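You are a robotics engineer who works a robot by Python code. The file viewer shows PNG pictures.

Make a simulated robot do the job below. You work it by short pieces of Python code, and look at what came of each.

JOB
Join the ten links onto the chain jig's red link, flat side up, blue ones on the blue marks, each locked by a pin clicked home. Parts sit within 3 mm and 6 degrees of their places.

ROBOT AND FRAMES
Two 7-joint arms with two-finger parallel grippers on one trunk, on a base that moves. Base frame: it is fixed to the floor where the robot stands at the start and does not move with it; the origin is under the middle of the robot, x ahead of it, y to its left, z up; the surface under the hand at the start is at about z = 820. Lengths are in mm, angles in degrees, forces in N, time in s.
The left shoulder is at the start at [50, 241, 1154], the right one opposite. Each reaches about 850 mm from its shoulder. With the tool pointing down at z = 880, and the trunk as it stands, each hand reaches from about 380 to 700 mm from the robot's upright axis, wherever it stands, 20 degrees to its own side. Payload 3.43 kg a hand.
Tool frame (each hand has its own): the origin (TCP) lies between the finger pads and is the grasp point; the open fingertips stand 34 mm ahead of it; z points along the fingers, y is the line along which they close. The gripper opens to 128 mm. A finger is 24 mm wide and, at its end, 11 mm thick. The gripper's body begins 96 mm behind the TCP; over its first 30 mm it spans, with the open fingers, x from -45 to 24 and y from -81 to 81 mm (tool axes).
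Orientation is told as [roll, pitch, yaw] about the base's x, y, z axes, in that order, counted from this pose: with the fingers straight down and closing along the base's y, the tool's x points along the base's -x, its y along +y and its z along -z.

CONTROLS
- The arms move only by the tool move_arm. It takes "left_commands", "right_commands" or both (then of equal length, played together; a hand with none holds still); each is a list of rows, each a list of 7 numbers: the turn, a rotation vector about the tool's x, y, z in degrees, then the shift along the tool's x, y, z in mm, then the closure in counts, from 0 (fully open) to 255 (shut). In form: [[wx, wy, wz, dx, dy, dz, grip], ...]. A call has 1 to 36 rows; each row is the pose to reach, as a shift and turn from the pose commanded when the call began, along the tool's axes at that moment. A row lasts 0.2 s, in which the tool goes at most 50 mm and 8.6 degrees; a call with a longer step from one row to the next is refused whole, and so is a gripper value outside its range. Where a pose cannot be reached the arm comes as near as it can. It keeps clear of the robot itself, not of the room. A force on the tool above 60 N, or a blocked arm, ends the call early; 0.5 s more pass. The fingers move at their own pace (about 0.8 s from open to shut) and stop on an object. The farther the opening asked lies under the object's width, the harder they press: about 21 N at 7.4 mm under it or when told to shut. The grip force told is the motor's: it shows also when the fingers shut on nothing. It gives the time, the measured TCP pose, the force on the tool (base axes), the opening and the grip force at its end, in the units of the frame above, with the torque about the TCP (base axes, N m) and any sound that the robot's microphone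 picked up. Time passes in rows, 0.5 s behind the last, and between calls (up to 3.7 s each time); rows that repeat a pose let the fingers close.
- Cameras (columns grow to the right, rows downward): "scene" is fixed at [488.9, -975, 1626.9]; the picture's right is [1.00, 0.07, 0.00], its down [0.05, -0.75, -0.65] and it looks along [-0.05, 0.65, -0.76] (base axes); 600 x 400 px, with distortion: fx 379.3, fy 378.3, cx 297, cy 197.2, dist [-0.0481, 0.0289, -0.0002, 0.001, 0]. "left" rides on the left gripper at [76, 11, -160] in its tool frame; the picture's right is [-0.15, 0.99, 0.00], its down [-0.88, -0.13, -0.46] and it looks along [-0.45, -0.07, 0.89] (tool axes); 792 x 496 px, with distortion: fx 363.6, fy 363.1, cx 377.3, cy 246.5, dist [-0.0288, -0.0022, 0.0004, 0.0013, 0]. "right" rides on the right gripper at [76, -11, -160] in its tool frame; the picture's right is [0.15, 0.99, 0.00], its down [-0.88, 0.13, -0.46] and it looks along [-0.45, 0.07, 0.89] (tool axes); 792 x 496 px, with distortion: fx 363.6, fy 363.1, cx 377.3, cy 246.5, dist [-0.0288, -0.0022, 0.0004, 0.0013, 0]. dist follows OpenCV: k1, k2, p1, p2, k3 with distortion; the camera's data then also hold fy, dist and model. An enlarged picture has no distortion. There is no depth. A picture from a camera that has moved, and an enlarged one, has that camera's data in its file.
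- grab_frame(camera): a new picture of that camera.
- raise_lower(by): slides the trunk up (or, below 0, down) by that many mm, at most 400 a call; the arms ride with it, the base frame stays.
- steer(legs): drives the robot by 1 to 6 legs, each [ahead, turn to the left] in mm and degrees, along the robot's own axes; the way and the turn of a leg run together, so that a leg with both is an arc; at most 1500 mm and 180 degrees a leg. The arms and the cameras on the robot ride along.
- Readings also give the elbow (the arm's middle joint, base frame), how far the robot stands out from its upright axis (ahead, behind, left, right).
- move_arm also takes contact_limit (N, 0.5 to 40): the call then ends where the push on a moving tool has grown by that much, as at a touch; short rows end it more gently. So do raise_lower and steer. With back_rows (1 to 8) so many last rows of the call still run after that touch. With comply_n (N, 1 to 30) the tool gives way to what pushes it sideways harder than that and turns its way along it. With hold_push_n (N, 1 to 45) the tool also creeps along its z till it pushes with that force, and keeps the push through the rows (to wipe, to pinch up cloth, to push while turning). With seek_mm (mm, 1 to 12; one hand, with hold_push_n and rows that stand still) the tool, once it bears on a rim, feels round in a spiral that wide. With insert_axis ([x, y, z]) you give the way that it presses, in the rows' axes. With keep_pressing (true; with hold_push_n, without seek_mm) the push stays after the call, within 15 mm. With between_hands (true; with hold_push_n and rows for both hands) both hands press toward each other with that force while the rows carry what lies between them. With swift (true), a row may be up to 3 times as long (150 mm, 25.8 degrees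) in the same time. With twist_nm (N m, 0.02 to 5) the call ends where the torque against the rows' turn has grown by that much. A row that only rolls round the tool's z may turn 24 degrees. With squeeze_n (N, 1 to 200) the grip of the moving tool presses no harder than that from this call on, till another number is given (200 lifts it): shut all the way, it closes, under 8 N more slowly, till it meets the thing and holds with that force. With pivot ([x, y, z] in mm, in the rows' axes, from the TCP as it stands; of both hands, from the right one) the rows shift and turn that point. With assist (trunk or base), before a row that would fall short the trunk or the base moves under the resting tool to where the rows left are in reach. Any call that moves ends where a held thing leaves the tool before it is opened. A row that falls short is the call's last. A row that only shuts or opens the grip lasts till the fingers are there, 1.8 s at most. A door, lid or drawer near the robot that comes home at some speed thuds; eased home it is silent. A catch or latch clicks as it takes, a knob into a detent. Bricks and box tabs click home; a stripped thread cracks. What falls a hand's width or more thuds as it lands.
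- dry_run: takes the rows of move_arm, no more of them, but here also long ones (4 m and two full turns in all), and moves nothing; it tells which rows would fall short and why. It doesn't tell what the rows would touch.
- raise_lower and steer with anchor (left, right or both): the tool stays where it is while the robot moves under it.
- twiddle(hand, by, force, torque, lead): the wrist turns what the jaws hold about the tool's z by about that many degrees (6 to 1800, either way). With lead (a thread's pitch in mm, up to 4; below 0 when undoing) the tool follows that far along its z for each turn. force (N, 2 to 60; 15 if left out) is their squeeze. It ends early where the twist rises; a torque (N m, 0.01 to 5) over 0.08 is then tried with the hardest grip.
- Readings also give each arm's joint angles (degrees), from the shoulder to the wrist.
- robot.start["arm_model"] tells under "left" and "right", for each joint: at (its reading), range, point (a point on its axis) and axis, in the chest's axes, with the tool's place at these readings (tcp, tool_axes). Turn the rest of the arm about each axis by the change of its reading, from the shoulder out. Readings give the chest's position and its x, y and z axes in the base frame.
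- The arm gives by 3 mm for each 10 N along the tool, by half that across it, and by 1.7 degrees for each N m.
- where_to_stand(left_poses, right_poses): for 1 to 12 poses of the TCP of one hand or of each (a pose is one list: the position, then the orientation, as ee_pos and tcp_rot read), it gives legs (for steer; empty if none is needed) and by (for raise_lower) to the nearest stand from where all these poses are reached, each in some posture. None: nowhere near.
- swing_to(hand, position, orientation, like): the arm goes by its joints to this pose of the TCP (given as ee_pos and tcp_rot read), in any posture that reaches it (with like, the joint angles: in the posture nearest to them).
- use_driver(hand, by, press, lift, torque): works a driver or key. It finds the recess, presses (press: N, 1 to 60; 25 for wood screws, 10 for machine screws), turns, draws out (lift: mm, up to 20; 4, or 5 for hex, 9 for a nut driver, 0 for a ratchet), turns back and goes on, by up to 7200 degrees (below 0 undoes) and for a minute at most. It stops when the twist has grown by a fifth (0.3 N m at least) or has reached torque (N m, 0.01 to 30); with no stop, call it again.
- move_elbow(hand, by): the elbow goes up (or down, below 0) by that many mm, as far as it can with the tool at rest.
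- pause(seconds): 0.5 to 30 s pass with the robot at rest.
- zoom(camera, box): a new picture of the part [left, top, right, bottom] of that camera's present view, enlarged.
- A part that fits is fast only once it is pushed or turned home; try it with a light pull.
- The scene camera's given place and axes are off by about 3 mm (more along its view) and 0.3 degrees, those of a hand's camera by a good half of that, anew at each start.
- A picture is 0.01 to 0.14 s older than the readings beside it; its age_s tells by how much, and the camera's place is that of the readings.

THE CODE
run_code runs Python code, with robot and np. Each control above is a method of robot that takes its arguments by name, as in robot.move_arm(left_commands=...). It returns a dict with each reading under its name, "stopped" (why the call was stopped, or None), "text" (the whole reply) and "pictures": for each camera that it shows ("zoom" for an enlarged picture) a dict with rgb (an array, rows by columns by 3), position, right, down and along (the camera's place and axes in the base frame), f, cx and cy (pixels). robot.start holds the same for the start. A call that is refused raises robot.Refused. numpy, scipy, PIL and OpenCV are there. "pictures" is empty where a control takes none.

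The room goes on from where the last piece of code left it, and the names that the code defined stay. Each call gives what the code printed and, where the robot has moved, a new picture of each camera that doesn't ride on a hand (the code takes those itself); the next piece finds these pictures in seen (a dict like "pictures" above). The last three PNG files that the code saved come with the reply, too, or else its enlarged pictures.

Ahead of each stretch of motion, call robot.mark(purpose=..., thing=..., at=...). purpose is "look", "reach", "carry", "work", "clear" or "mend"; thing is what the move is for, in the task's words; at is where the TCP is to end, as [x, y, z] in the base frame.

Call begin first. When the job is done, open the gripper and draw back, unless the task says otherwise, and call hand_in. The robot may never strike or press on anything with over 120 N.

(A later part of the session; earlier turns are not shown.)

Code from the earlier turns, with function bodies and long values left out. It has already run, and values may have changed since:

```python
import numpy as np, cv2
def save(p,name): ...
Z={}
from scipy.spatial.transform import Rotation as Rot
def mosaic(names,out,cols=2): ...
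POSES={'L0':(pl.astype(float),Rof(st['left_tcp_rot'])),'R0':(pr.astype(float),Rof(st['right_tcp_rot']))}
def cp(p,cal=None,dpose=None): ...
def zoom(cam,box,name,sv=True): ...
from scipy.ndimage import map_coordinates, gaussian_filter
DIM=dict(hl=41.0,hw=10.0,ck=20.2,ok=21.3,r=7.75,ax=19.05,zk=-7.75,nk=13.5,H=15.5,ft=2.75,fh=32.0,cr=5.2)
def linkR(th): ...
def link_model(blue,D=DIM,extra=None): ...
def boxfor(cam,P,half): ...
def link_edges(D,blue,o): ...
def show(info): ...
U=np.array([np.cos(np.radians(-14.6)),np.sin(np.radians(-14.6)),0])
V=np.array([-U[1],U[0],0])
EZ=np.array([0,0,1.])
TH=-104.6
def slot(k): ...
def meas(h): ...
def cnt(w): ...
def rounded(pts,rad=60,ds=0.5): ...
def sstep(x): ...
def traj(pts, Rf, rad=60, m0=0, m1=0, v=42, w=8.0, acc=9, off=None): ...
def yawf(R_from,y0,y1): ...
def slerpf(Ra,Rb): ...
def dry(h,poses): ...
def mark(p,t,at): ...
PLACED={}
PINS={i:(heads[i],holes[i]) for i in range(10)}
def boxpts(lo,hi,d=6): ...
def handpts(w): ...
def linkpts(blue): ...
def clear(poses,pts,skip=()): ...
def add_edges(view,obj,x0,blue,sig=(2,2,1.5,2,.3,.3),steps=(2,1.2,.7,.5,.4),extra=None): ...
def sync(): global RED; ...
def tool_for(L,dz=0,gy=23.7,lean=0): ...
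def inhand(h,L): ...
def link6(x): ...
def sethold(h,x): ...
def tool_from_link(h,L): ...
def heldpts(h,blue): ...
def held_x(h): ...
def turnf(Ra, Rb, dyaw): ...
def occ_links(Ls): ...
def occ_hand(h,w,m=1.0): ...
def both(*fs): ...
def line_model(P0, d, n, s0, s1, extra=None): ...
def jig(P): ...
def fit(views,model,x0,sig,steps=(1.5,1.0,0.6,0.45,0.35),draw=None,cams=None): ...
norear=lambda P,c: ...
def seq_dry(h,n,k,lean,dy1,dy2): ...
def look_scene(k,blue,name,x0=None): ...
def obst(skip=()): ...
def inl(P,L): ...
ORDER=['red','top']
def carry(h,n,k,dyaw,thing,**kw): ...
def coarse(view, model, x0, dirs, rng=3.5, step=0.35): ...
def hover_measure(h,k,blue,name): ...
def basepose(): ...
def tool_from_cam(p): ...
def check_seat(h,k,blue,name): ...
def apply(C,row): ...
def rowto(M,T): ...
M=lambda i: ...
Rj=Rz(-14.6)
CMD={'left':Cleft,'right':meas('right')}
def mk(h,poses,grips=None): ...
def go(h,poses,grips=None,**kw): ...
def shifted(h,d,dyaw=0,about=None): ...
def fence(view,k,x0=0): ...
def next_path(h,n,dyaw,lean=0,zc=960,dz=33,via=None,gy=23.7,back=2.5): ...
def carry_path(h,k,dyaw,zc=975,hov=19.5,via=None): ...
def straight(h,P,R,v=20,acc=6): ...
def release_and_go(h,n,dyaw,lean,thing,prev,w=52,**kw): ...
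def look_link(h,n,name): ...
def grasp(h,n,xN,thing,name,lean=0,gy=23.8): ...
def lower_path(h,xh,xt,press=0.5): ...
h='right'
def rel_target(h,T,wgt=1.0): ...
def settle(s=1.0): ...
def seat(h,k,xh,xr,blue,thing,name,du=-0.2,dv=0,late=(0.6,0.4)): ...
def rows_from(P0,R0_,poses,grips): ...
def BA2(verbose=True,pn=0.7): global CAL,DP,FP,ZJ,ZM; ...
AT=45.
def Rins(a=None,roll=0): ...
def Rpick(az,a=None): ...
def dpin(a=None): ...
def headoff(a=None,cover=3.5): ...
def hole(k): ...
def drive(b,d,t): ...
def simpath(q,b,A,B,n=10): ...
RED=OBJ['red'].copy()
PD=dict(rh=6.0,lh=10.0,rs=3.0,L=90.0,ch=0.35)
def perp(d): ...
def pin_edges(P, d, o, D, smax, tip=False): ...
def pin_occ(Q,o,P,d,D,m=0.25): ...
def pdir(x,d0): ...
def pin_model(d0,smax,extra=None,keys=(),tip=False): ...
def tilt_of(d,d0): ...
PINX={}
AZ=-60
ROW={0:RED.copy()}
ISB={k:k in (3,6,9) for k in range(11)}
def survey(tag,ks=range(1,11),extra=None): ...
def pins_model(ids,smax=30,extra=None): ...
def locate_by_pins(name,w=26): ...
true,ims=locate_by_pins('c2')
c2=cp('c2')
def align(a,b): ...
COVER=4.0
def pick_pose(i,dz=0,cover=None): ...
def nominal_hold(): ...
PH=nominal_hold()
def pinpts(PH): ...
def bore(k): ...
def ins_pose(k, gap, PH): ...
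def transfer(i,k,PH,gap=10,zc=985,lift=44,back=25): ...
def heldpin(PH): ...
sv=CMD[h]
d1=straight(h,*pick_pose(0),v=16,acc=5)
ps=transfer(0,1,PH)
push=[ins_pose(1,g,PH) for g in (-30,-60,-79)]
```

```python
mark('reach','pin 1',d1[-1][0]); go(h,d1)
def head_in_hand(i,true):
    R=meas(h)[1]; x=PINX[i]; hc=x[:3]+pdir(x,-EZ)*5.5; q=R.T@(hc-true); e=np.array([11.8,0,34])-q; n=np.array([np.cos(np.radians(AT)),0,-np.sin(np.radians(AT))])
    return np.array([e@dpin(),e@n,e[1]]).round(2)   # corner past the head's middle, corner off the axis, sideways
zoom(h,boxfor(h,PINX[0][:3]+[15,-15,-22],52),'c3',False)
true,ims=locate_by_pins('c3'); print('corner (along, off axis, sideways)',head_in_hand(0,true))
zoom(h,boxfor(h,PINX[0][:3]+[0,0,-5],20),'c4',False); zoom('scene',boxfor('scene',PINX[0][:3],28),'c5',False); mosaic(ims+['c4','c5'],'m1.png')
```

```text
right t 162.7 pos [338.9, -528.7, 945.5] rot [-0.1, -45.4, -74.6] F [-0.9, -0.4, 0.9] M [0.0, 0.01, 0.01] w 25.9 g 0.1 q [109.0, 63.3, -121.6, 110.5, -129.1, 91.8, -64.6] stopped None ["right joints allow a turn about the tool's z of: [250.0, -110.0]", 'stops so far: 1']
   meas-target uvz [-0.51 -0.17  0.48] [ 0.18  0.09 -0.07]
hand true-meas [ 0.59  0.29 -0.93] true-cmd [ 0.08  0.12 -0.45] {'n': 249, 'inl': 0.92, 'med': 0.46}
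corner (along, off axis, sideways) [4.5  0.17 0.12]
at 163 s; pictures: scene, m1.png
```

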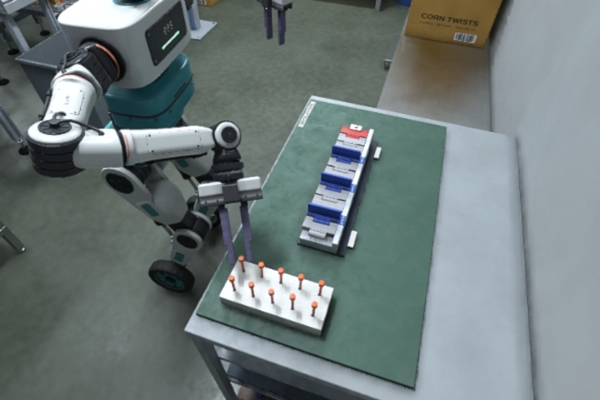

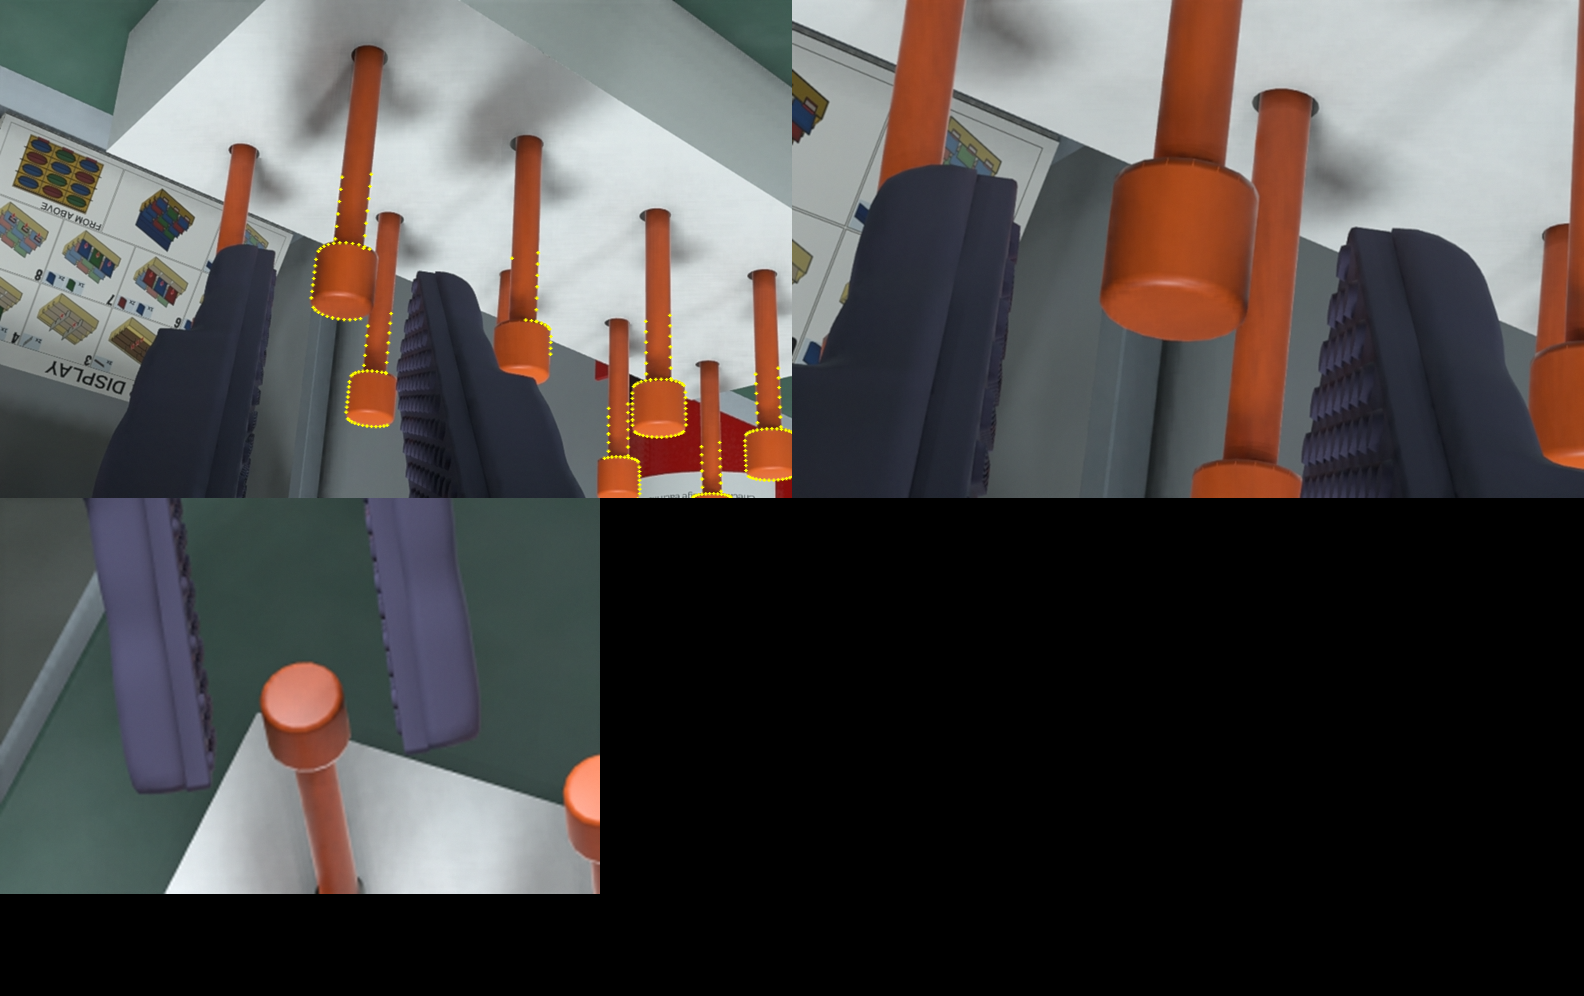

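```python
go(h,[CMD[h]],[255])
zoom(h,boxfor(h,PINX[0][:3]+[0,0,-25],36),'c6',False); zoom('scene',boxfor('scene',PINX[0][:3]+[0,0,-20],32),'c7',False)
x,info=fit(['c7'],pin_model(-EZ,50,extra=occ_hand(h,12,0)),PINX[0],[1,1,.1,1,1],steps=(.9,.6,.4),draw=True); print((x-PINX[0]).round(2),show(info))
mosaic(['c6']+info['ims'],'m1.png')
```

```text
right t 163.7 pos [338.9, -528.2, 945.5] rot [-0.1, -45.4, -74.6] F [0.2, 1.0, 0.1] M [0.0, 0.03, -0.01] w 10.7 g 21.2 q [108.9, 63.3, -121.6, 110.5, -129.1, 91.9, -64.5] stopped None ["right joints allow a turn about the tool's z of: [250.0, -110.0]", 'stops so far: 1']
   meas-target uvz [-0.64  0.31  0.48] [ 0.18  0.09 -0.07]
[-0.    0.13 -0.   -0.1   0.18] {'n': 67, 'inl': 0.88, 'med': 0.44}
at 164 s; pictures: scene, m1.png
```

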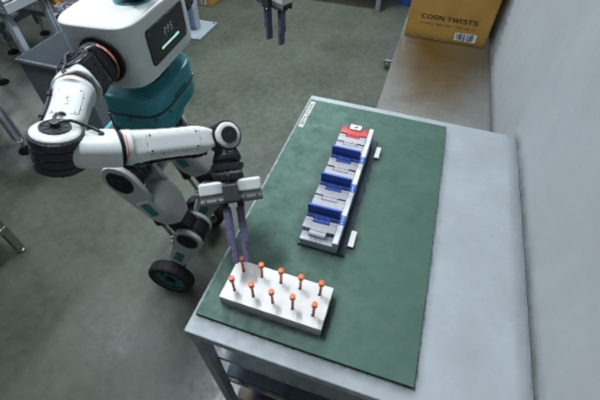

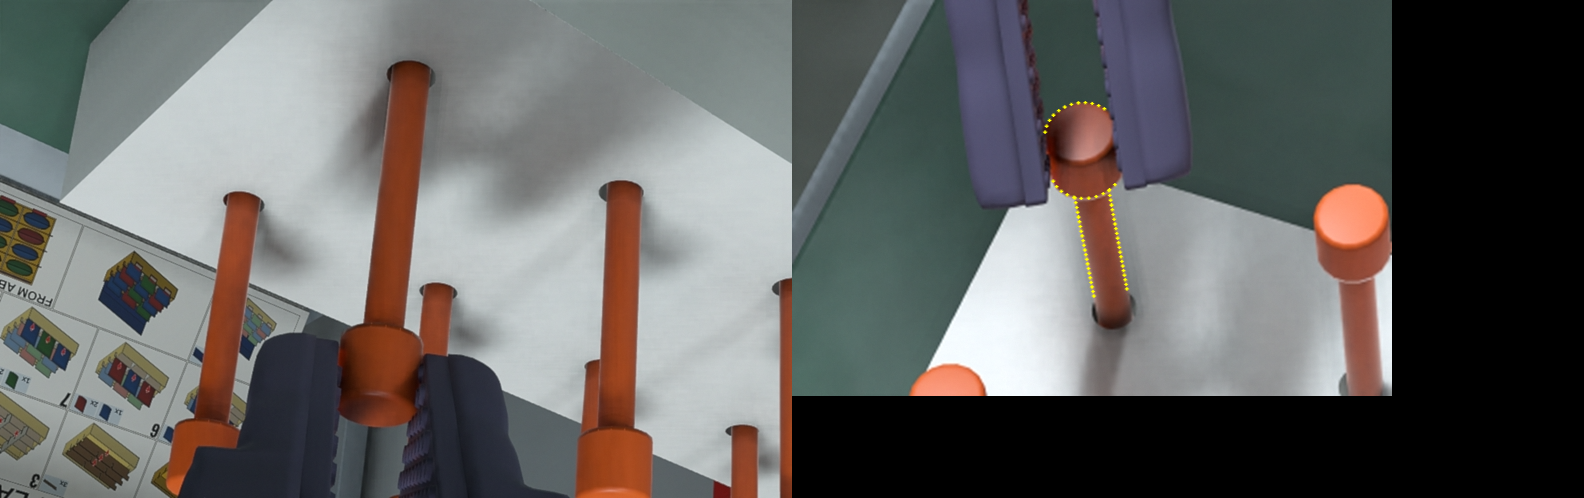

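```python
def set_PH(i,true):
    R=meas(h)[1]; x=PINX[i]; p=R.T@(x[:3]-true); p[1]=0; d=R.T@pdir(x,-EZ); d[1]=0; return p,d/np.linalg.norm(d)
PH=set_PH(0,true); print(PH); del PINS[0]
ps=transfer(0,1,PH); print(len(ps),clear(ps,heldpin(PH)))
mark('carry','pin 1',ins_pose(1,-79,PH)[0]); go(h,ps)
def pin_now(PH):
    P,R=meas(h); return np.array([*(P+R@PH[0]),*tilt_of(R@PH[1],U)])
zoom(h,boxfor(h,bore(1)-U*40,55),'c8',False); zoom('scene',boxfor('scene',bore(1)-U*40,50),'c9',False); zoom(h,boxfor(h,bore(1)-U*5,22),'c10',False); zoom('scene',boxfor('scene',bore(1)-U*10,25),'c11',False)
mosaic(['c8','c9','c10','c11'],'m1.png')
```

```text
(array([ 4.61922814,  0.        , 27.03527198]), array([0.70458443, 0.        , 0.70962016]))
27 0rack 0rack 0rack 18rack 28rack 54mat 51mat 50mat 51mat 52mat 54mat 57mat 55B1 48B1 49B1 48B 48B 43B2 34B2 33B2 45B2 52top 45top 33top 24top 14top 10top
right t 169.5 pos [443.3, -26.7, 891.5] rot [-0.4, 45.5, 165.3] F [-0.4, 0.4, -1.2] M [0.0, 0.0, 0.02] w 10.7 g 21.5 q [81.8, 4.2, -99.9, 99.4, -144.2, 91.9, 104.8] stopped None ["right joints allow a turn about the tool's z of: [80.0, -210.0]", 'stops so far: 1']
   meas-target uvz [ 0.03 -1.42  1.86] [ 0.28 -0.3   0.18]
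at 170 s; pictures: scene, m1.png
```

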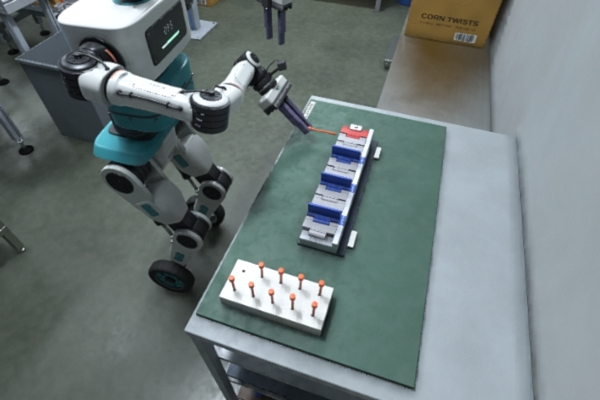

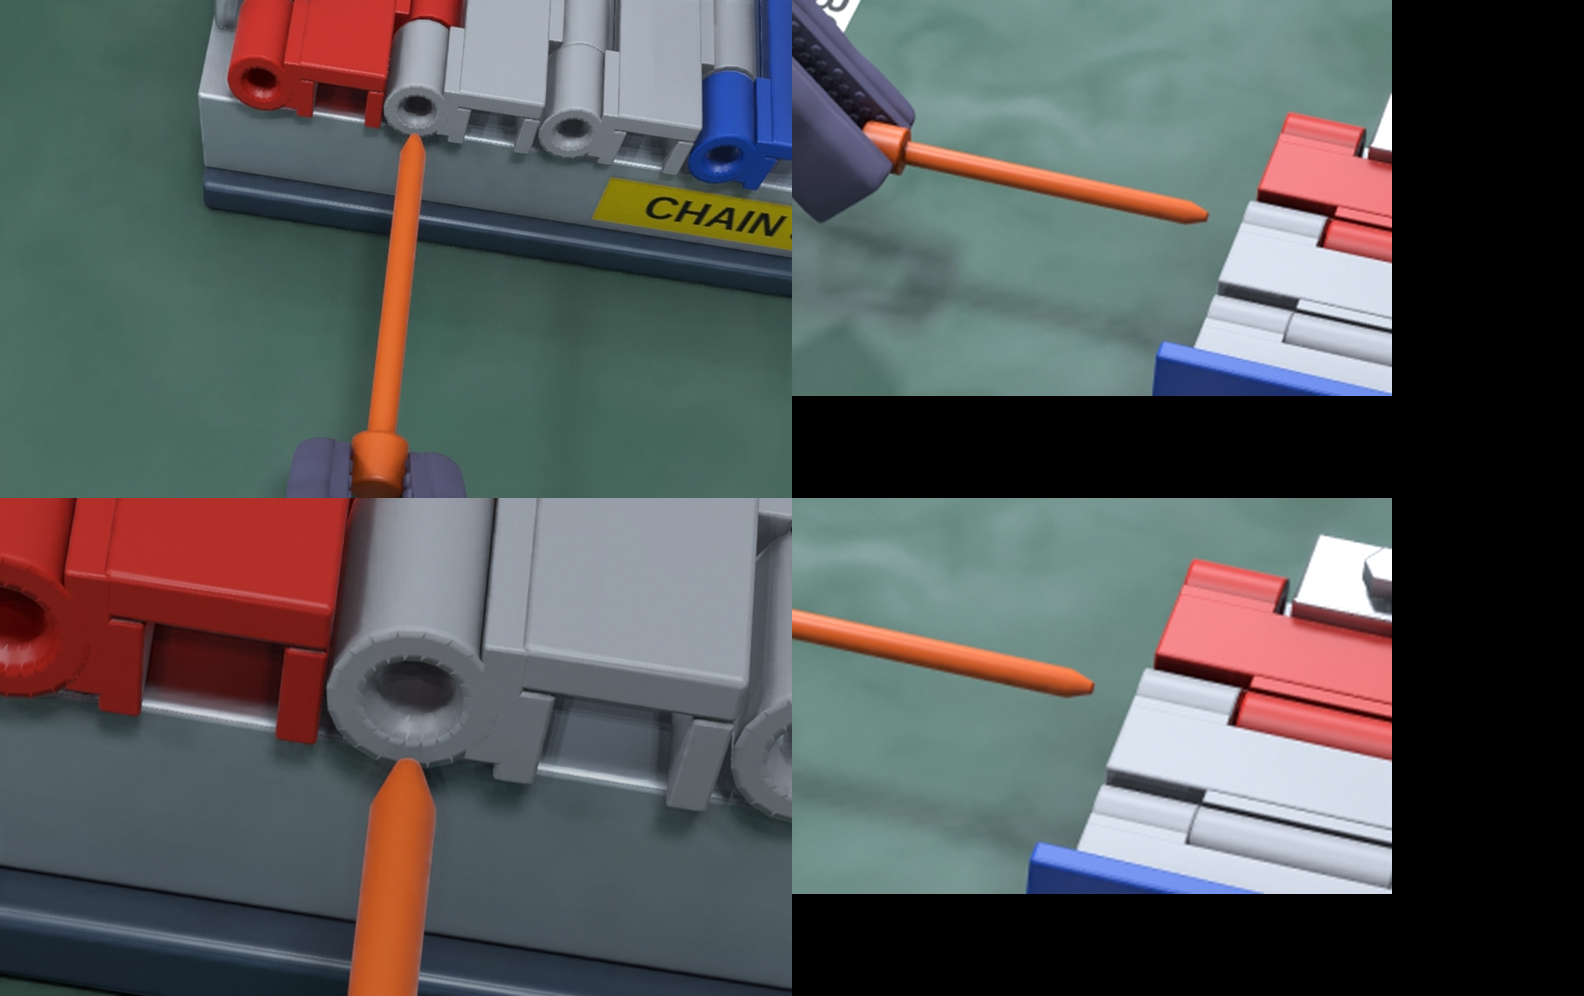

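```python
_pe=pin_edges
PD.update(tl=6.0,rt=1.0)
def pin_edges(P,d,o,D,smax,tip=False):
    if not tip: return _pe(P,d,o,D,smax)
    A,B=_pe(P,d,o,D,D['L']-D['tl']-1)
    w=o-P; wa=w@d; wr=w-wa*d; dist=np.linalg.norm(wr); e1=wr/dist; e2=np.cross(d,e1); Ps=[A];Ts=[B]
    k=(D['rs']-D['rt'])/D['tl']; sa=D['L']+D['rt']/k
    ca=np.clip(k*(sa-wa)/dist,-1,1); a=np.arccos(ca)
    for sg in (1,-1):
        n=np.cos(a)*e1+sg*np.sin(a)*e2; s=np.linspace(D['L']-D['tl']+.7,D['L']-.5,7); Ps.append(P+s[:,None]*d+(k*(sa-s))[:,None]*n); t=d-k*n; Ts.append(np.tile(t/np.linalg.norm(t),(7,1)))
    an=np.radians(np.linspace(-50,50,7) if wa<D['L'] else np.linspace(130,230,7))[:,None]; Ps.append(P+D['L']*d+D['rt']*(np.cos(an)*e1+np.sin(an)*e2)); Ts.append(-np.sin(an)*e1+np.cos(an)*e2)
    return np.concatenate(Ps),np.concatenate(Ts)
def row_model(ks,extra=None):
    cache={}
    def m(x,c,full):
        if full:
            Ps=[];Ts=[];Vs=[]
            for k in ks:
                L=ROW[k].copy(); L[:3]+=x[:3]; R=linkR(L[3]); o=R.T@(c['position']-L[:3]); P,T=link_edges(DIM,ISB[k],o)
                # near end face: legs and the lower part of the knuckle
                ex=[];et=[]
                if o[0]>45:
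                    for y in (10.2,6.3,-6.3):
                        z=np.linspace(-14,-5.5,5); ex.append(np.stack([z*0+41.15,z*0+y,z],1)); et.append(np.tile([0,0,1.],(5,1)))
                    a=np.radians(np.arange(-100,-45,11.)); ex.append(np.stack([a*0+41.15,-19.05-7.85*np.cos(a),-7.6+7.85*np.sin(a)],1)); et.append(np.stack([0*a,np.sin(a),np.cos(a)],1))
                    P=np.concatenate([P]+ex); T=np.concatenate([T]+et)
                keep=(P[:,0]>5)&((P[:,1]>-8) if k==0 else True); P=P[keep];T=T[keep]
                W=P@R.T+L[:3]; nb=[(np.r_[ROW[j][:3]+x[:3],ROW[j][3]],ISB[j]) for j in range(max(0,k-1),min(10,k+2)+1)]
                vis=~occ_links(nb)(W,c)
                Ps.append(W-x[:3]);Ts.append(T@R.T);Vs.append(vis)
            cache[id(c)]=(np.concatenate(Ps),np.concatenate(Ts)); vis=np.concatenate(Vs)
            if extra: vis&=~extra(cache[id(c)][0]+x[:3],c)
        else: vis=None
        P,T=cache[id(c)]; return P+x[:3],T,vis
    return m
def locate_by_row(name,k,extra=None):
    m=row_model([j for j in (k-1,k,k+1) if 0<=j<=10],extra); c=cp(name)
    x0=coarse(name,m,np.zeros(3),(c['right'],c['down']),2.8,0.4)
    x,info=fit([name],m,x0,(.8,.8,.8),steps=(.7,.5,.35,.3),draw=True); return x,info
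xs,ir=locate_by_row('c8',1); print('row shift in hand view',(Rj.T@xs).round(2),show(ir))
true=meas(h)[0]-xs; print('true-cmd',(Rj.T@(true-CMD[h][0])).round(2))
def fixed(n,xs): c=cp(n); c['position']=c['position']-xs; return c
x0=pin_now(PH); x0[:3]-=xs; oh=occ_hand(h,11,0)
views=['c8','c9','c10','c11']; cams=[fixed('c8',xs),cp('c9'),fixed('c10',xs),cp('c11')]
xp,ip=fit(views,pin_model(U,80,extra=oh,keys=('L','tl','rt'),tip=True),list(x0)+[90,6,1],[1,1,1,1,1,2,1,.3],steps=(2,1.3,.8,.5,.35,.3),draw=True,cams=cams); print(xp.round(2),(xp[:5]-x0).round(2),show(ip))
mosaic(ip['ims']+ir['ims'],'m1.png')
```

```text
row shift in hand view [ 0.97 -0.98  0.21] {'n': 218, 'inl': 0.83, 'med': 0.55}
true-cmd [-0.93 -0.44  1.65]
[464.57 -30.73 875.61   0.1   -0.26  90.74   4.57   1.14] [ 0.13  0.31 -0.02  0.28  0.03] {'n': 257, 'inl': 0.97, 'med': 0.61}
at 170 s; pictures: m1.png
```

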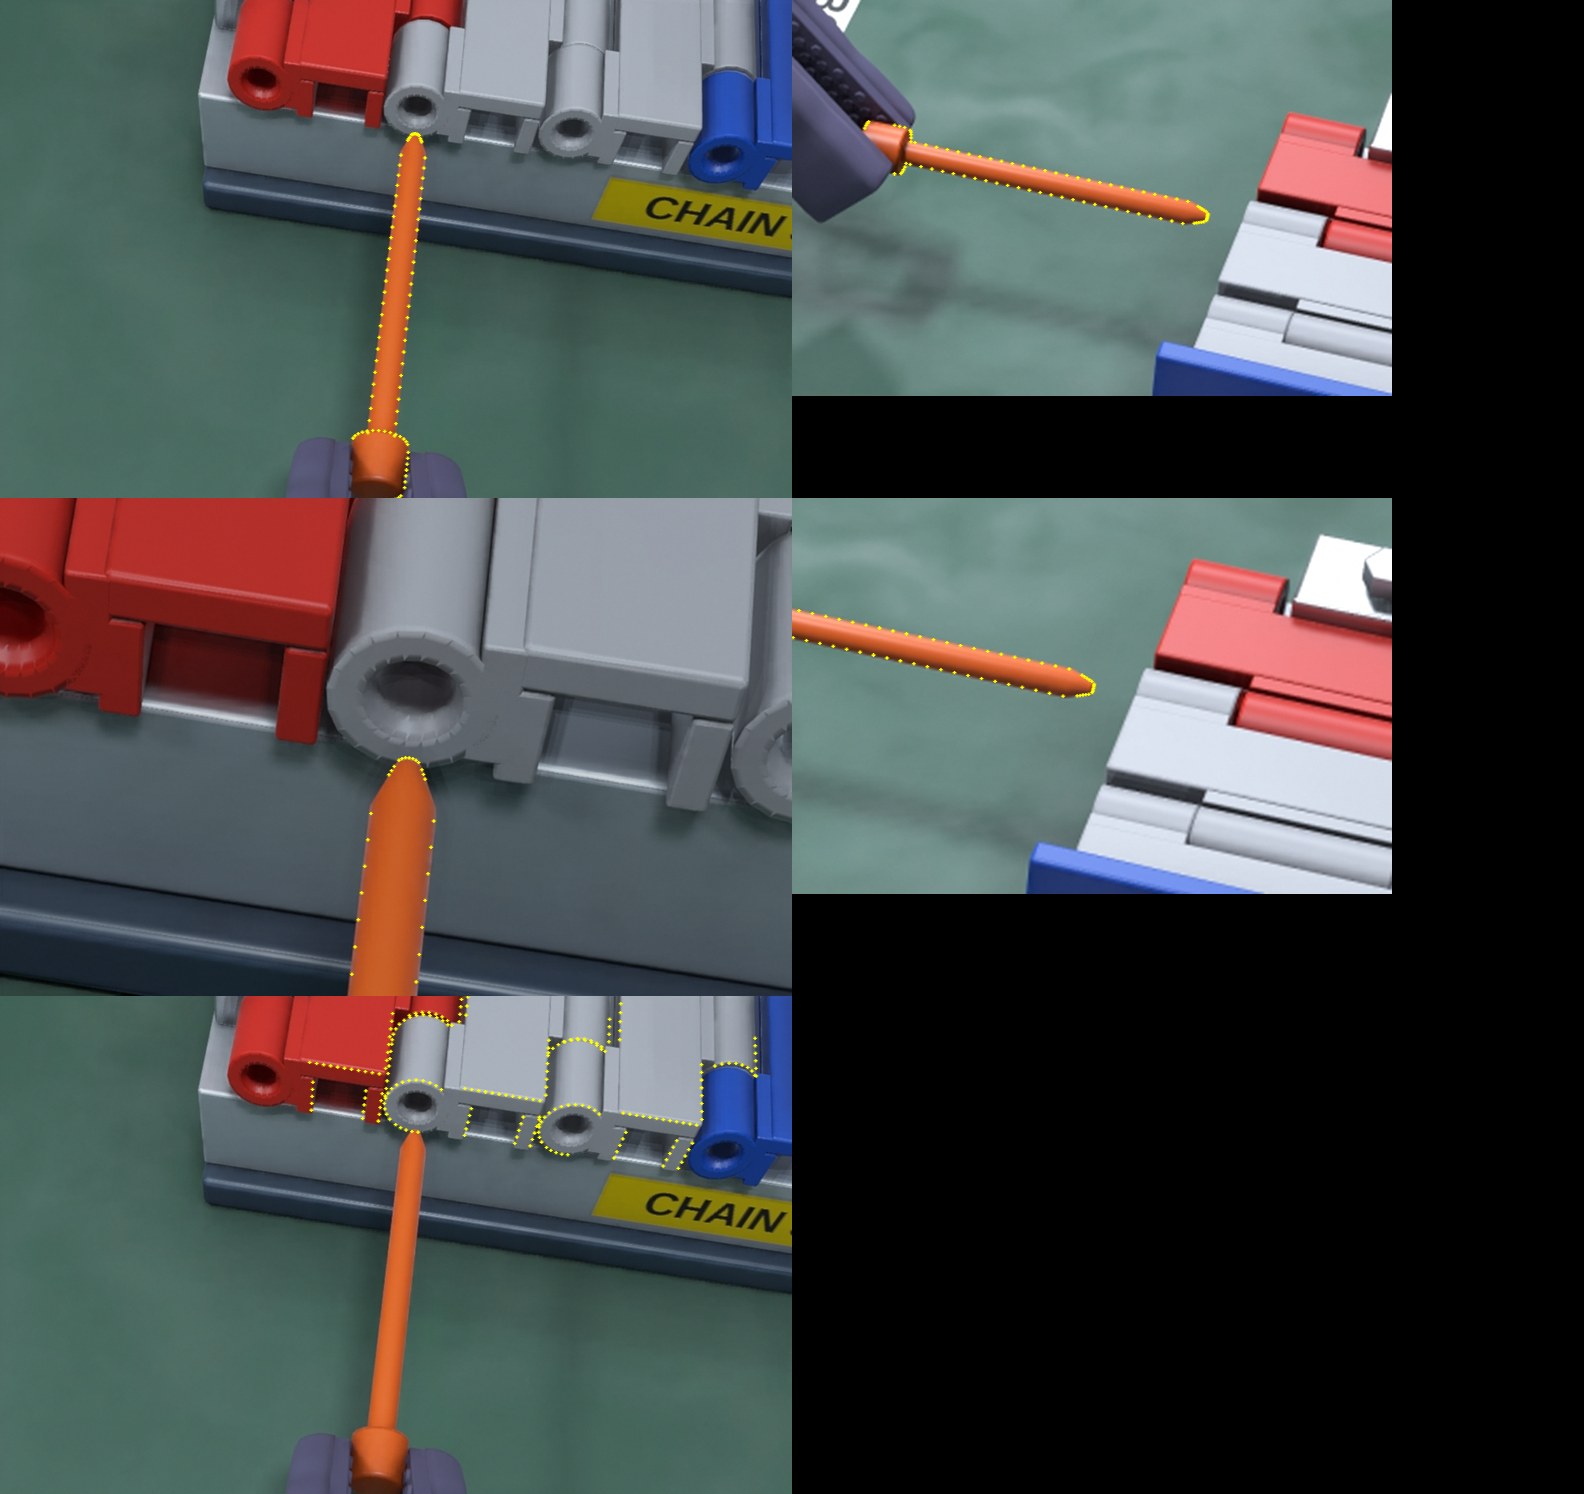

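```python
PD.update(L=90.7,tl=4.6,rt=1.15)
def axis_pt(k):
    # point on the joint's axis at the near mouth: between link k's bore and link k-1's centre knuckle
    b=bore(k); L=ROW[k-1]; c=L[:3]+linkR(L[3])@[0,19.05,-7.6]; return b+V*((c-b)@V)*0.6
def pin_state(k,xp):
    d=pdir(xp,U); A=axis_pt(k); return (Rj.T@(xp[:3]+d*11.05-A)).round(2),(Rj.T@(xp[:3]+d*PD['L']-A)).round(2)
def measure_pin(k,name,PH,gap=10,smax=None):
    zoom(h,boxfor(h,bore(k)-U*(30+gap)*0.95,58),name+'a',False); zoom('scene',boxfor('scene',bore(k)-U*(32+gap),48),name+'b',False)
    x0=pin_now(PH); pocc=lambda P,c: pin_occ(P,c['position'],x0[:3],pdir(x0,U),dict(PD,rs=5,rh=8),0)
    oh=occ_hand(h,11,0)
    xs,ir=locate_by_row(name+'a',k,both(pocc,oh)); true=meas(h)[0]-xs; x0[:3]-=xs
    lo=occ_links([(ROW[j],ISB[j]) for j in range(max(0,k-1),min(10,k+2)+1)]); ins=lambda P,c:(P-bore(k))@U>-0.5
    views=[name+'a',name+'b']; cams=[fixed(name+'a',xs),cp(name+'b')]
    xp,ip=fit(views,pin_model(U,80,extra=both(oh,lo,ins),tip=True),x0,[.8,.8,.8,1.5,1.5],steps=(2,1.3,.8,.5,.35,.3),draw=[ir['ims'][0],Z[name+'b']['rgb'].copy()],cams=cams)
    R=meas(h)[1]; PHn=(R.T@(xp[:3]-true),R.T@pdir(xp,U)); hs,ts=pin_state(k,xp)
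    print('true-cmd',(Rj.T@(true-CMD[h][0])).round(2),'shoulder',hs,'tip',ts,'in hand',PHn[0].round(2),np.degrees(np.arctan2(PHn[1][0],PHn[1][2])).round(2),np.degrees(PHn[1][1]).round(2),show(ir),show(ip))
    return xp,true,PHn,ip['ims']
def on_axis(k,xp,true,gap,dv=0,dz=0,f=1.0):
    # commanded pose that puts the pin on the joint's axis with its tip 'gap' before the mouth
    P0,Ra=CMD[h]; back=P0+(xp[:3]-true); Q=align(pdir(xp,U),U); Q=Rot.from_rotvec(Rot.from_matrix(Q).as_rotvec()*f).as_matrix()
    d=axis_pt(k)-U*(gap+PD['L'])+V*dv+EZ*dz-xp[:3]; d=U*(d@U)+(d-U*(d@U))*f
    return back+Q@(P0-back)+d,Q@Ra
print(pin_state(1,xp))
ps=[on_axis(1,xp,true,g,f=f) for g,f in ((9,.3),(6,.75),(3,1),(1.5,1))]
mark('carry','pin 1',ins_pose(1,-79,PH)[0]); go(h,ps,contact_limit=6)
xp,true,PH,ims=measure_pin(1,'c12',PH,1.5); mosaic(ims,'m1.png')
```

```text
(array([-89.75,   0.13,   1.79]), array([-10.11,  -0.  ,   2.16]))
right t 170.8 pos [450.5, -27.4, 891.6] rot [-0.1, 45.1, 165.3] F [-0.1, 0.5, 0.4] M [-0.05, 0.02, 0.04] w 10.7 g 20.6 q [81.8, 4.3, -99.6, 97.5, -143.7, 90.4, 103.3] stopped None ["right joints allow a turn about the tool's z of: [80.0, -210.0]", 'stops so far: 1']
   meas-target uvz [-1.5  -0.09  3.59] [ 0.07 -0.16 -0.13]
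true-cmd [-1.62  0.84  2.86] shoulder [-81.06   0.81  -0.57] tip [-1.42  0.51 -0.53] in hand [ 3.98 -0.09 28.89] 44.93 0.19 {'n': 218, 'inl': 0.82, 'med': 0.8} {'n': 157, 'inl': 0.85, 'med': 0.74}
at 171 s; pictures: scene, m1.png
```

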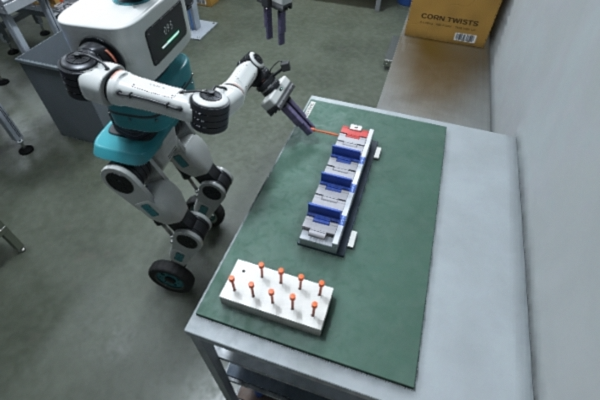

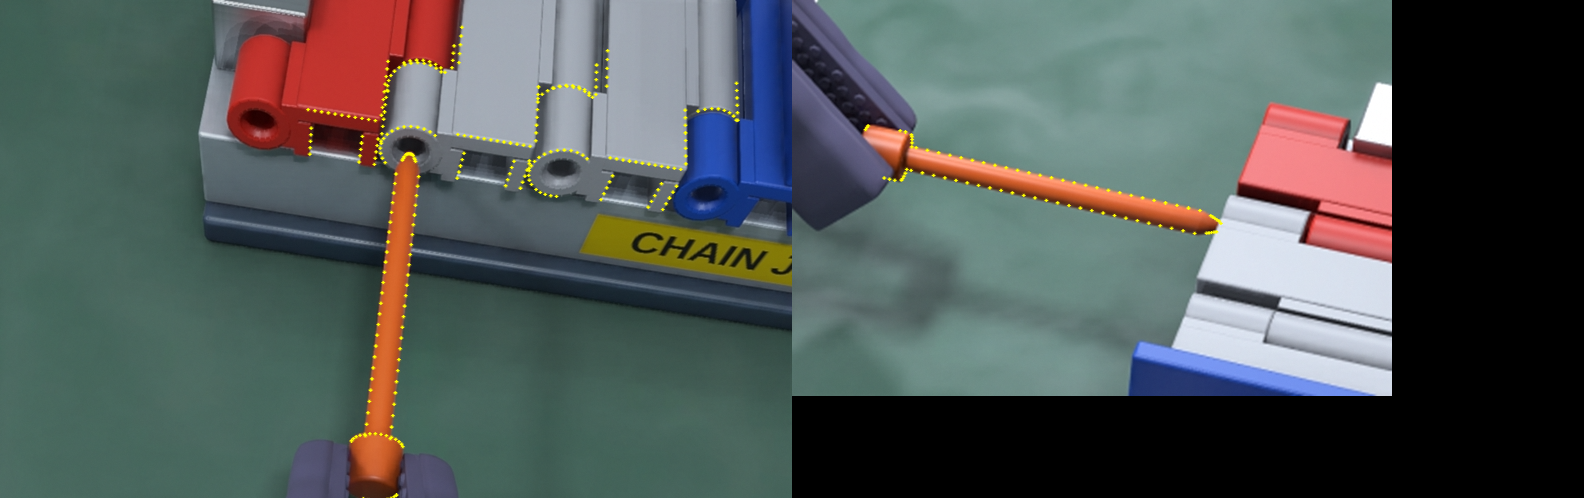

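```python
def measure_pin(k,name,PH,gap=10,shoot=True,sp=0.35,sa=1.0):
    if shoot:
        zoom(h,boxfor(h,bore(k)-U*max(30+gap,0)*0.95,58),name+'a',False); zoom('scene',boxfor('scene',bore(k)-U*max(32+gap,0),48),name+'b',False)
    Pm,R=meas(h); oh=occ_hand(h,11,0); a0=np.degrees(np.arctan2(PH[1][0],PH[1][2]))
    def inh(x):
        a=np.radians(x[6]); d=np.array([np.sin(a),np.radians(x[7]),np.cos(a)]); return x[3:6],d/np.linalg.norm(d)
    p0=Pm+R@PH[0]; d0=R@PH[1]; pocc=lambda P,c: pin_occ(P,c['position'],p0,d0,dict(PD,rs=4.6,rh=8),0)&((P-bore(k))@U<2)
    rm=row_model([j for j in (k-1,k,k+1) if 0<=j<=10],both(pocc,oh)); lo=occ_links([(ROW[j],ISB[j]) for j in range(max(0,k-1),min(10,k+2)+1)])
    def m(x,c,full):
        p,d=inh(x); xs=x[:3]; hand=c['cam']!='scene'; off=0*xs if hand else -xs
        Pw=Pm+R@p+off; dw=R@d; P,T=pin_edges(Pw,dw,c['position'],PD,80,True); vis=None
        if full:
            W=P-(xs if hand else 0); vis=~(pin_occ(P,c['position'],Pw,dw,PD)|oh(P-off,c)|lo(W,c)|((W-bore(k))@U>-0.8))
        if hand:
            P2,T2,v2=rm(xs,c,full); P=np.concatenate([P,P2]); T=np.concatenate([T,T2]); vis=np.concatenate([vis,v2]) if full else None
        return P,T,vis
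    views=[name+'a',name+'b']; c=cp(views[0]); xs0=coarse(views[0],rm,np.zeros(3),(c['right'],c['down']),3.2,0.4)
    x0=np.r_[xs0,PH[0],a0,np.degrees(PH[1][1])]
    x,ip=fit(views,m,x0,[1.5,1.5,1.5,sp,.2,sp,sa,.4],steps=(1.6,1.1,.7,.5,.35,.3),draw=True)
    PHn=inh(x); true=Pm-x[:3]; xp=np.array([*(true+R@PHn[0]),*tilt_of(R@PHn[1],U)]); hs,ts=pin_state(k,xp)
    print('true-cmd',(Rj.T@(true-CMD[h][0])).round(2),'shoulder',hs,'tip',ts,'in hand',x[3:].round(2),show(ip))
    return xp,true,PHn,ip['ims']
PH0=(np.array([4.62,0,27.04]),np.array([0.70458,0,0.70962]))
xp,true,PH,ims=measure_pin(1,'c12',PH0,1.5,False); mosaic(ims,'m1.png')
```

```text
true-cmd [-1.41  0.74  2.41] shoulder [-81.92   0.67   0.34] tip [-2.28  0.72 -1.12] in hand [ 4.34 -0.   27.03 43.85 -0.06] {'n': 368, 'inl': 0.78, 'med': 0.84}
at 171 s; pictures: m1.png
```

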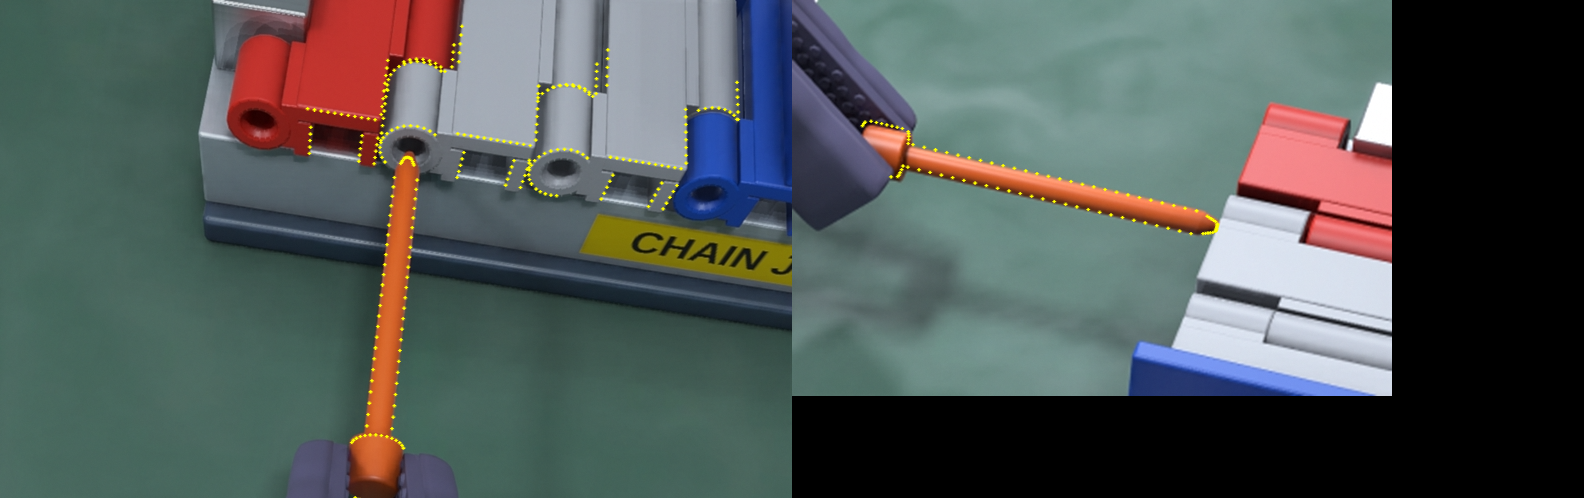

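```python
def orange(n):
    p=dict(Z[n]); p.pop('g1.0',None); im=p['rgb'].astype(float); s=im.sum(2)+30
    o=np.clip(((im[...,0]-im[...,1])+0.3*(im[...,0]-im[...,2]))/s,0.0,0.25)/0.25
    p['g1.0']=np.stack([gaussian_filter(o*120,1.0)]*3); p['tag']='o'; Z[n+'o']=p; return n+'o'
def measure_pin(k,name,PH,gap=10,shoot=True,sp=0.35,sa=1.5):
    if shoot:
        zoom(h,boxfor(h,bore(k)-U*max(30+gap,0)*0.95,58),name+'a',False); zoom('scene',boxfor('scene',bore(k)-U*max(32+gap,0),48),name+'b',False)
    Pm,R=POSES[Z[name+'a']['pose']]; oh=occ_hand(h,11,0); a0=np.degrees(np.arctan2(PH[1][0],PH[1][2]))
    def inh(x):
        a=np.radians(x[6]); d=np.array([np.sin(a),np.radians(x[7]),np.cos(a)]); return x[3:6],d/np.linalg.norm(d)
    p0=Pm+R@PH[0]; d0=R@PH[1]; pocc=lambda P,c: pin_occ(P,c['position'],p0,d0,dict(PD,rs=4.6,rh=8),0)&((P-bore(k))@U<2)
    rm=row_model([j for j in (k-1,k,k+1) if 0<=j<=10],both(pocc,oh)); lo=occ_links([(ROW[j],ISB[j]) for j in range(max(0,k-1),min(10,k+2)+1)])
    def m(x,c,full):
        p,d=inh(x); xs=x[:3]; hand=c['cam']!='scene'; off=0*xs if hand else -xs
        if c.get('tag')!='o': return rm(xs,c,full)
        Pw=Pm+R@p+off; dw=R@d; P,T=pin_edges(Pw,dw,c['position'],PD,80,True); vis=None
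        if full:
            W=P-(xs if hand else 0); vis=~(pin_occ(P,c['position'],Pw,dw,PD)|oh(P-off,c)|lo(W,c)|((W-bore(k))@U>-0.8))
        return P,T,vis
    views=[name+'a',orange(name+'a'),orange(name+'b')]; c=cp(views[0]); xs0=coarse(views[0],rm,np.zeros(3),(c['right'],c['down']),3.2,0.4)
    x0=np.r_[xs0,PH[0],a0,np.degrees(PH[1][1])]; ia=Z[name+'a']['rgb'].copy()
    cams=[cp(v) for v in views]
    x1,_=fit(views[1:],m,x0,[1.5,1.5,1.5,sp,.2,sp,sa,.4],steps=(3,2.2),cams=cams[1:]); dr=bore(k)-c['position']; dr/=np.linalg.norm(dr)
    x0[:3]+=dr*((x1[:3]-x0[:3])@dr); x0[6]=x1[6]
    x,ip=fit(views,m,x0,[1.5,1.5,1.5,sp,.2,sp,sa,.4],steps=(1.4,1.0,.7,.5,.35,.3),draw=[ia,ia,Z[name+'b']['rgb'].copy()],cams=cams)
    PHn=inh(x); true=Pm-x[:3]; xp=np.array([*(true+R@PHn[0]),*tilt_of(R@PHn[1],U)]); hs,ts=pin_state(k,xp)
    print('true-cmd',(Rj.T@(true-CMD[h][0])).round(2),'shoulder',hs,'tip',ts,'in hand',x[3:].round(2),show(ip))
    return xp,true,PHn,ip['ims'][1:]
xp,true,PH,ims=measure_pin(1,'c12',PH0,1.5,False); mosaic(ims+[np.repeat(Z['c12ao']['g1.0'][0][...,None]*2,3,2).astype(np.uint8),np.repeat(Z['c12bo']['g1.0'][0][...,None]*2,3,2).astype(np.uint8)],'m1.png')
```

```text
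true-cmd [-0.69  0.51  1.62] shoulder [-80.95   0.5   -0.13] tip [-1.3   0.27 -0.31] in hand [ 4.61 -0.09 27.1  44.78  0.14] {'n': 371, 'inl': 0.78, 'med': 0.7}
at 171 s; pictures: m1.png
```

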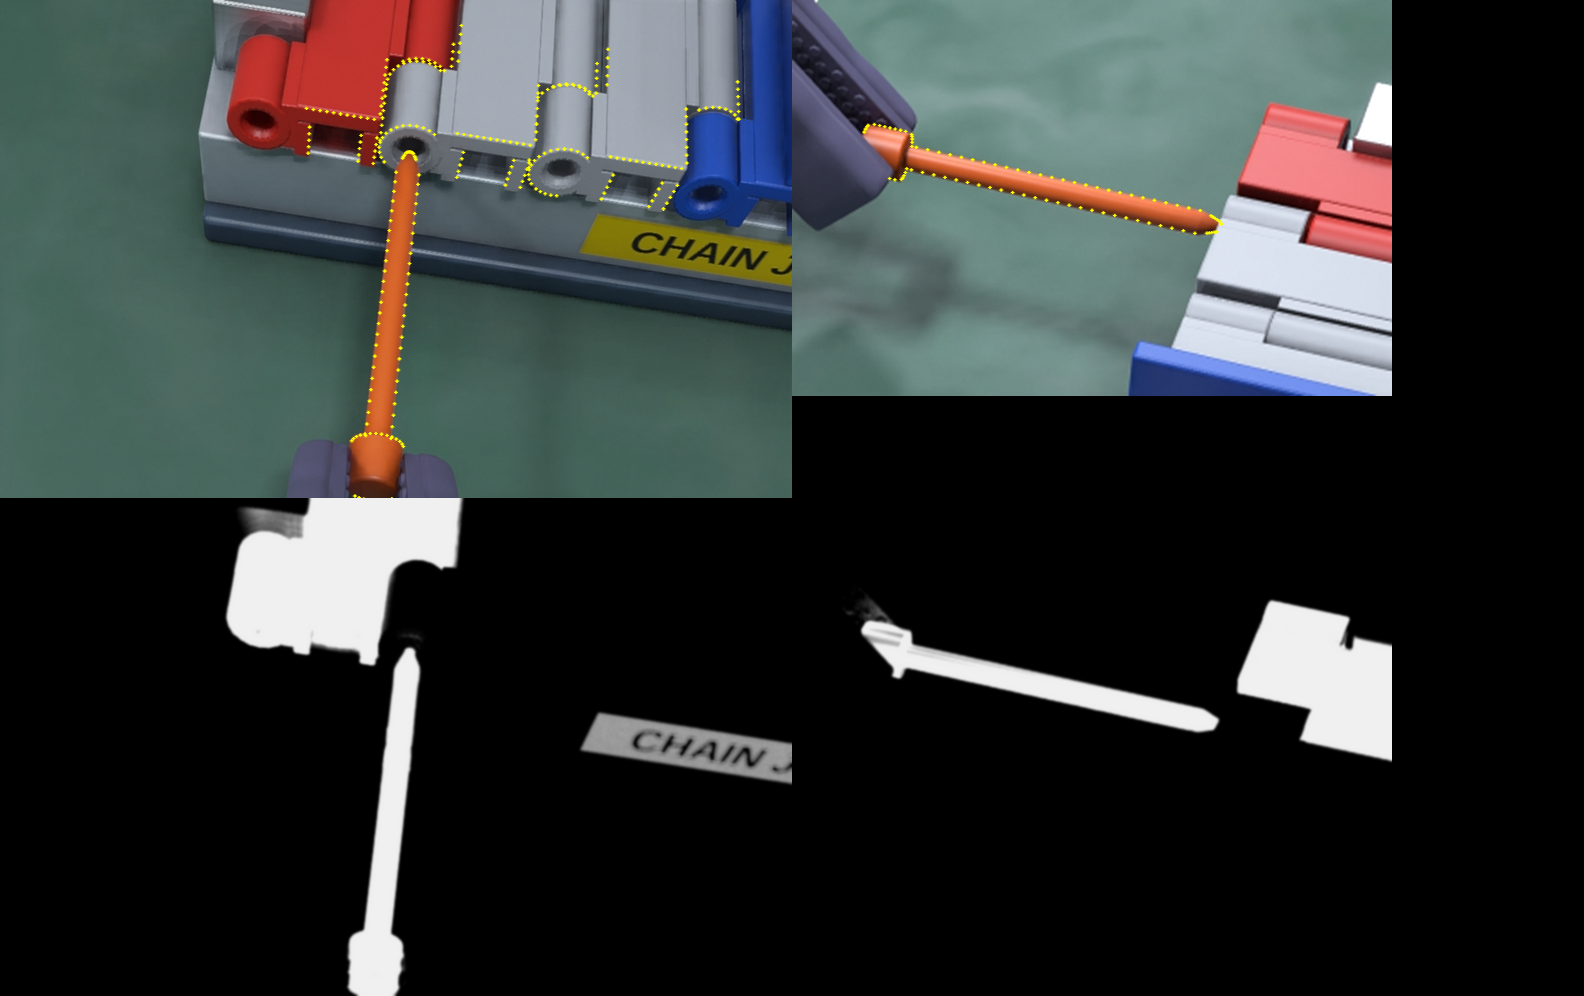

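```python
gs=[0,-2.5,-6,-10,-14,-18,-21.5,-25,-29.5,-34.5,-39.5,-44.5,-49.5,-54.5,-59,-62.5,-66,-69.5,-72,-73]
ps=[on_axis(1,xp,true,g,f=0.8) for g in gs]
mark('work','pin 1',on_axis(1,xp,true,-79.6)[0]); r=go(h,ps,contact_limit=10); print('F uvz',(Rj.T@np.array(r[h+'_wrist_force'])).round(1))
zoom(h,boxfor(h,bore(1)+U*5,40),'c13a',False); zoom('scene',boxfor('scene',bore(1)+U*15,40),'c13b',False); mosaic(['c13a','c13b'],'m1.png')
```

```text
right t 174.2 pos [494.4, -39.0, 888.9] rot [-0.3, 44.9, 165.3] F [0.0, -0.3, -0.3] M [0.01, 0.01, -0.01] w 10.7 g 20.8 q [82.8, 4.5, -99.6, 89.4, -142.4, 83.6, 98.2] stopped stopped in row 14 (right hand): the force on the tool changed by as much as was asked; the commanded pose now lies on the row's line, as far along as the tool got ["right joints allow a turn about the tool's z of: [90.0, -240.0]", 'stops so far: 1', "stopped in row 14 (right hand): the force on the tool changed by as much as was asked; the commanded pose now lies on the row's line, as far along as the tool got"]
   meas-target uvz [-30.36   0.23   0.85] [ 0.21  0.14 -0.12]
F uvz [ 0.1 -0.3 -0.3]
at 174 s; pictures: scene, m1.png
```

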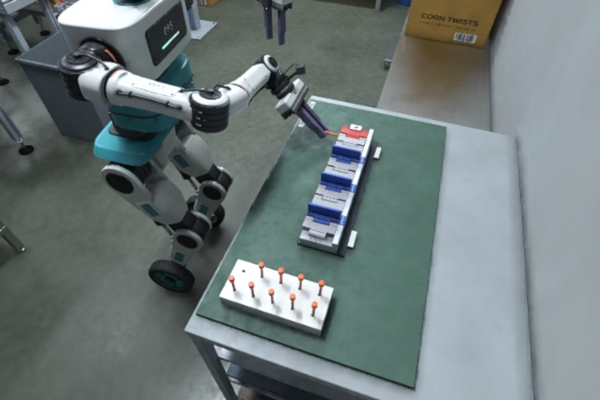

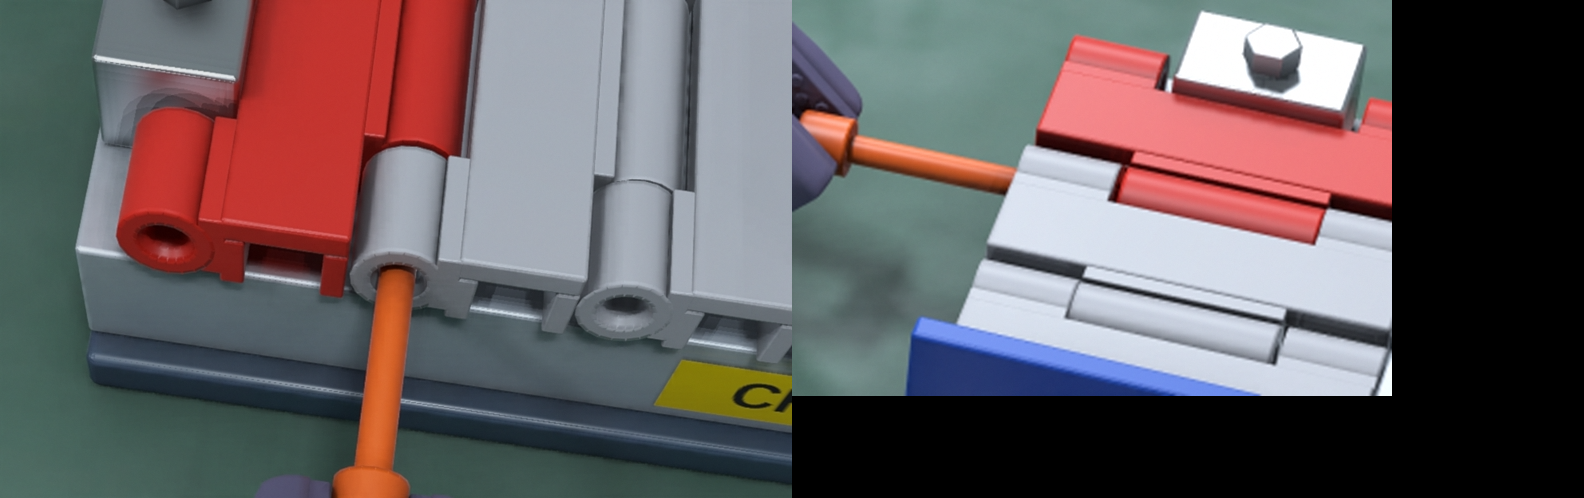

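```python
LINE=ps[-1]
def cmd_on_line(line,P=None):
    P=meas(h)[0] if P is None else P
    CMD[h]=(line[0]+U*((P-line[0])@U),line[1])
cmd_on_line(LINE)
xp,true,PH,ims=measure_pin(1,'c14',PH,-43); mosaic(ims,'m1.png')
print(r['text'])
```

```text
true-cmd [0.18 0.94 1.15] shoulder [-36.15   0.63  -0.74] tip [43.5   0.63 -1.08] in hand [ 4.61 -0.15 27.22 44.85  0.11] {'n': 306, 'inl': 0.86, 'med': 0.7}
clock: 174.2
left_ee_pos: [323.2, 350.9, 1000.9]
left_tcp_rot: [0.0, 0.0, -129.9]
left_wrist_force: [0.3, -0.6, 0.3]
left_moment: [-0.02, 0.0, -0.01]
left_gripper_width: 51.8
left_grasp_force: 0.0
left_joint angles: [117.6, 86.7, -101.7, 122.8, -80.0, 102.4, 96.4]
left_elbow: [106.4, 546.7, 1166.2]
right_ee_pos: [494.4, -39.0, 888.9]
right_tcp_rot: [-0.3, 44.9, 165.3]
right_wrist_force: [0.0, -0.3, -0.3]
right_moment: [0.01, 0.01, -0.01]
right_gripper_width: 10.7
right_grasp_force: 20.8
right_joint angles: [82.8, 4.5, -99.6, 89.4, -142.4, 83.6, 98.2]
right_elbow: [247.6, -280.7, 1111.7]
right joints allow a turn about the tool's z of: [90.0, -240.0]
trunk travel left (down, up): [-326.0, 75.0]
robot x, y, heading: [-63.6, 16.6, -9.0]
stands out: [597.0, 280.0, 612.0, 301.0]
chest position: [-67.0, 19.8, 1154.2]
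chest axes: [[0.9868, -0.1621, 0.0], [0.1621, 0.9868, 0.0], [0.0, 0.0, 1.0]]
stops so far: 1
stopped in row 14 (right hand): the force on the tool changed by as much as was asked; the commanded pose now lies on the row's line, as far along as the tool got
at 174 s; pictures: m1.png
```

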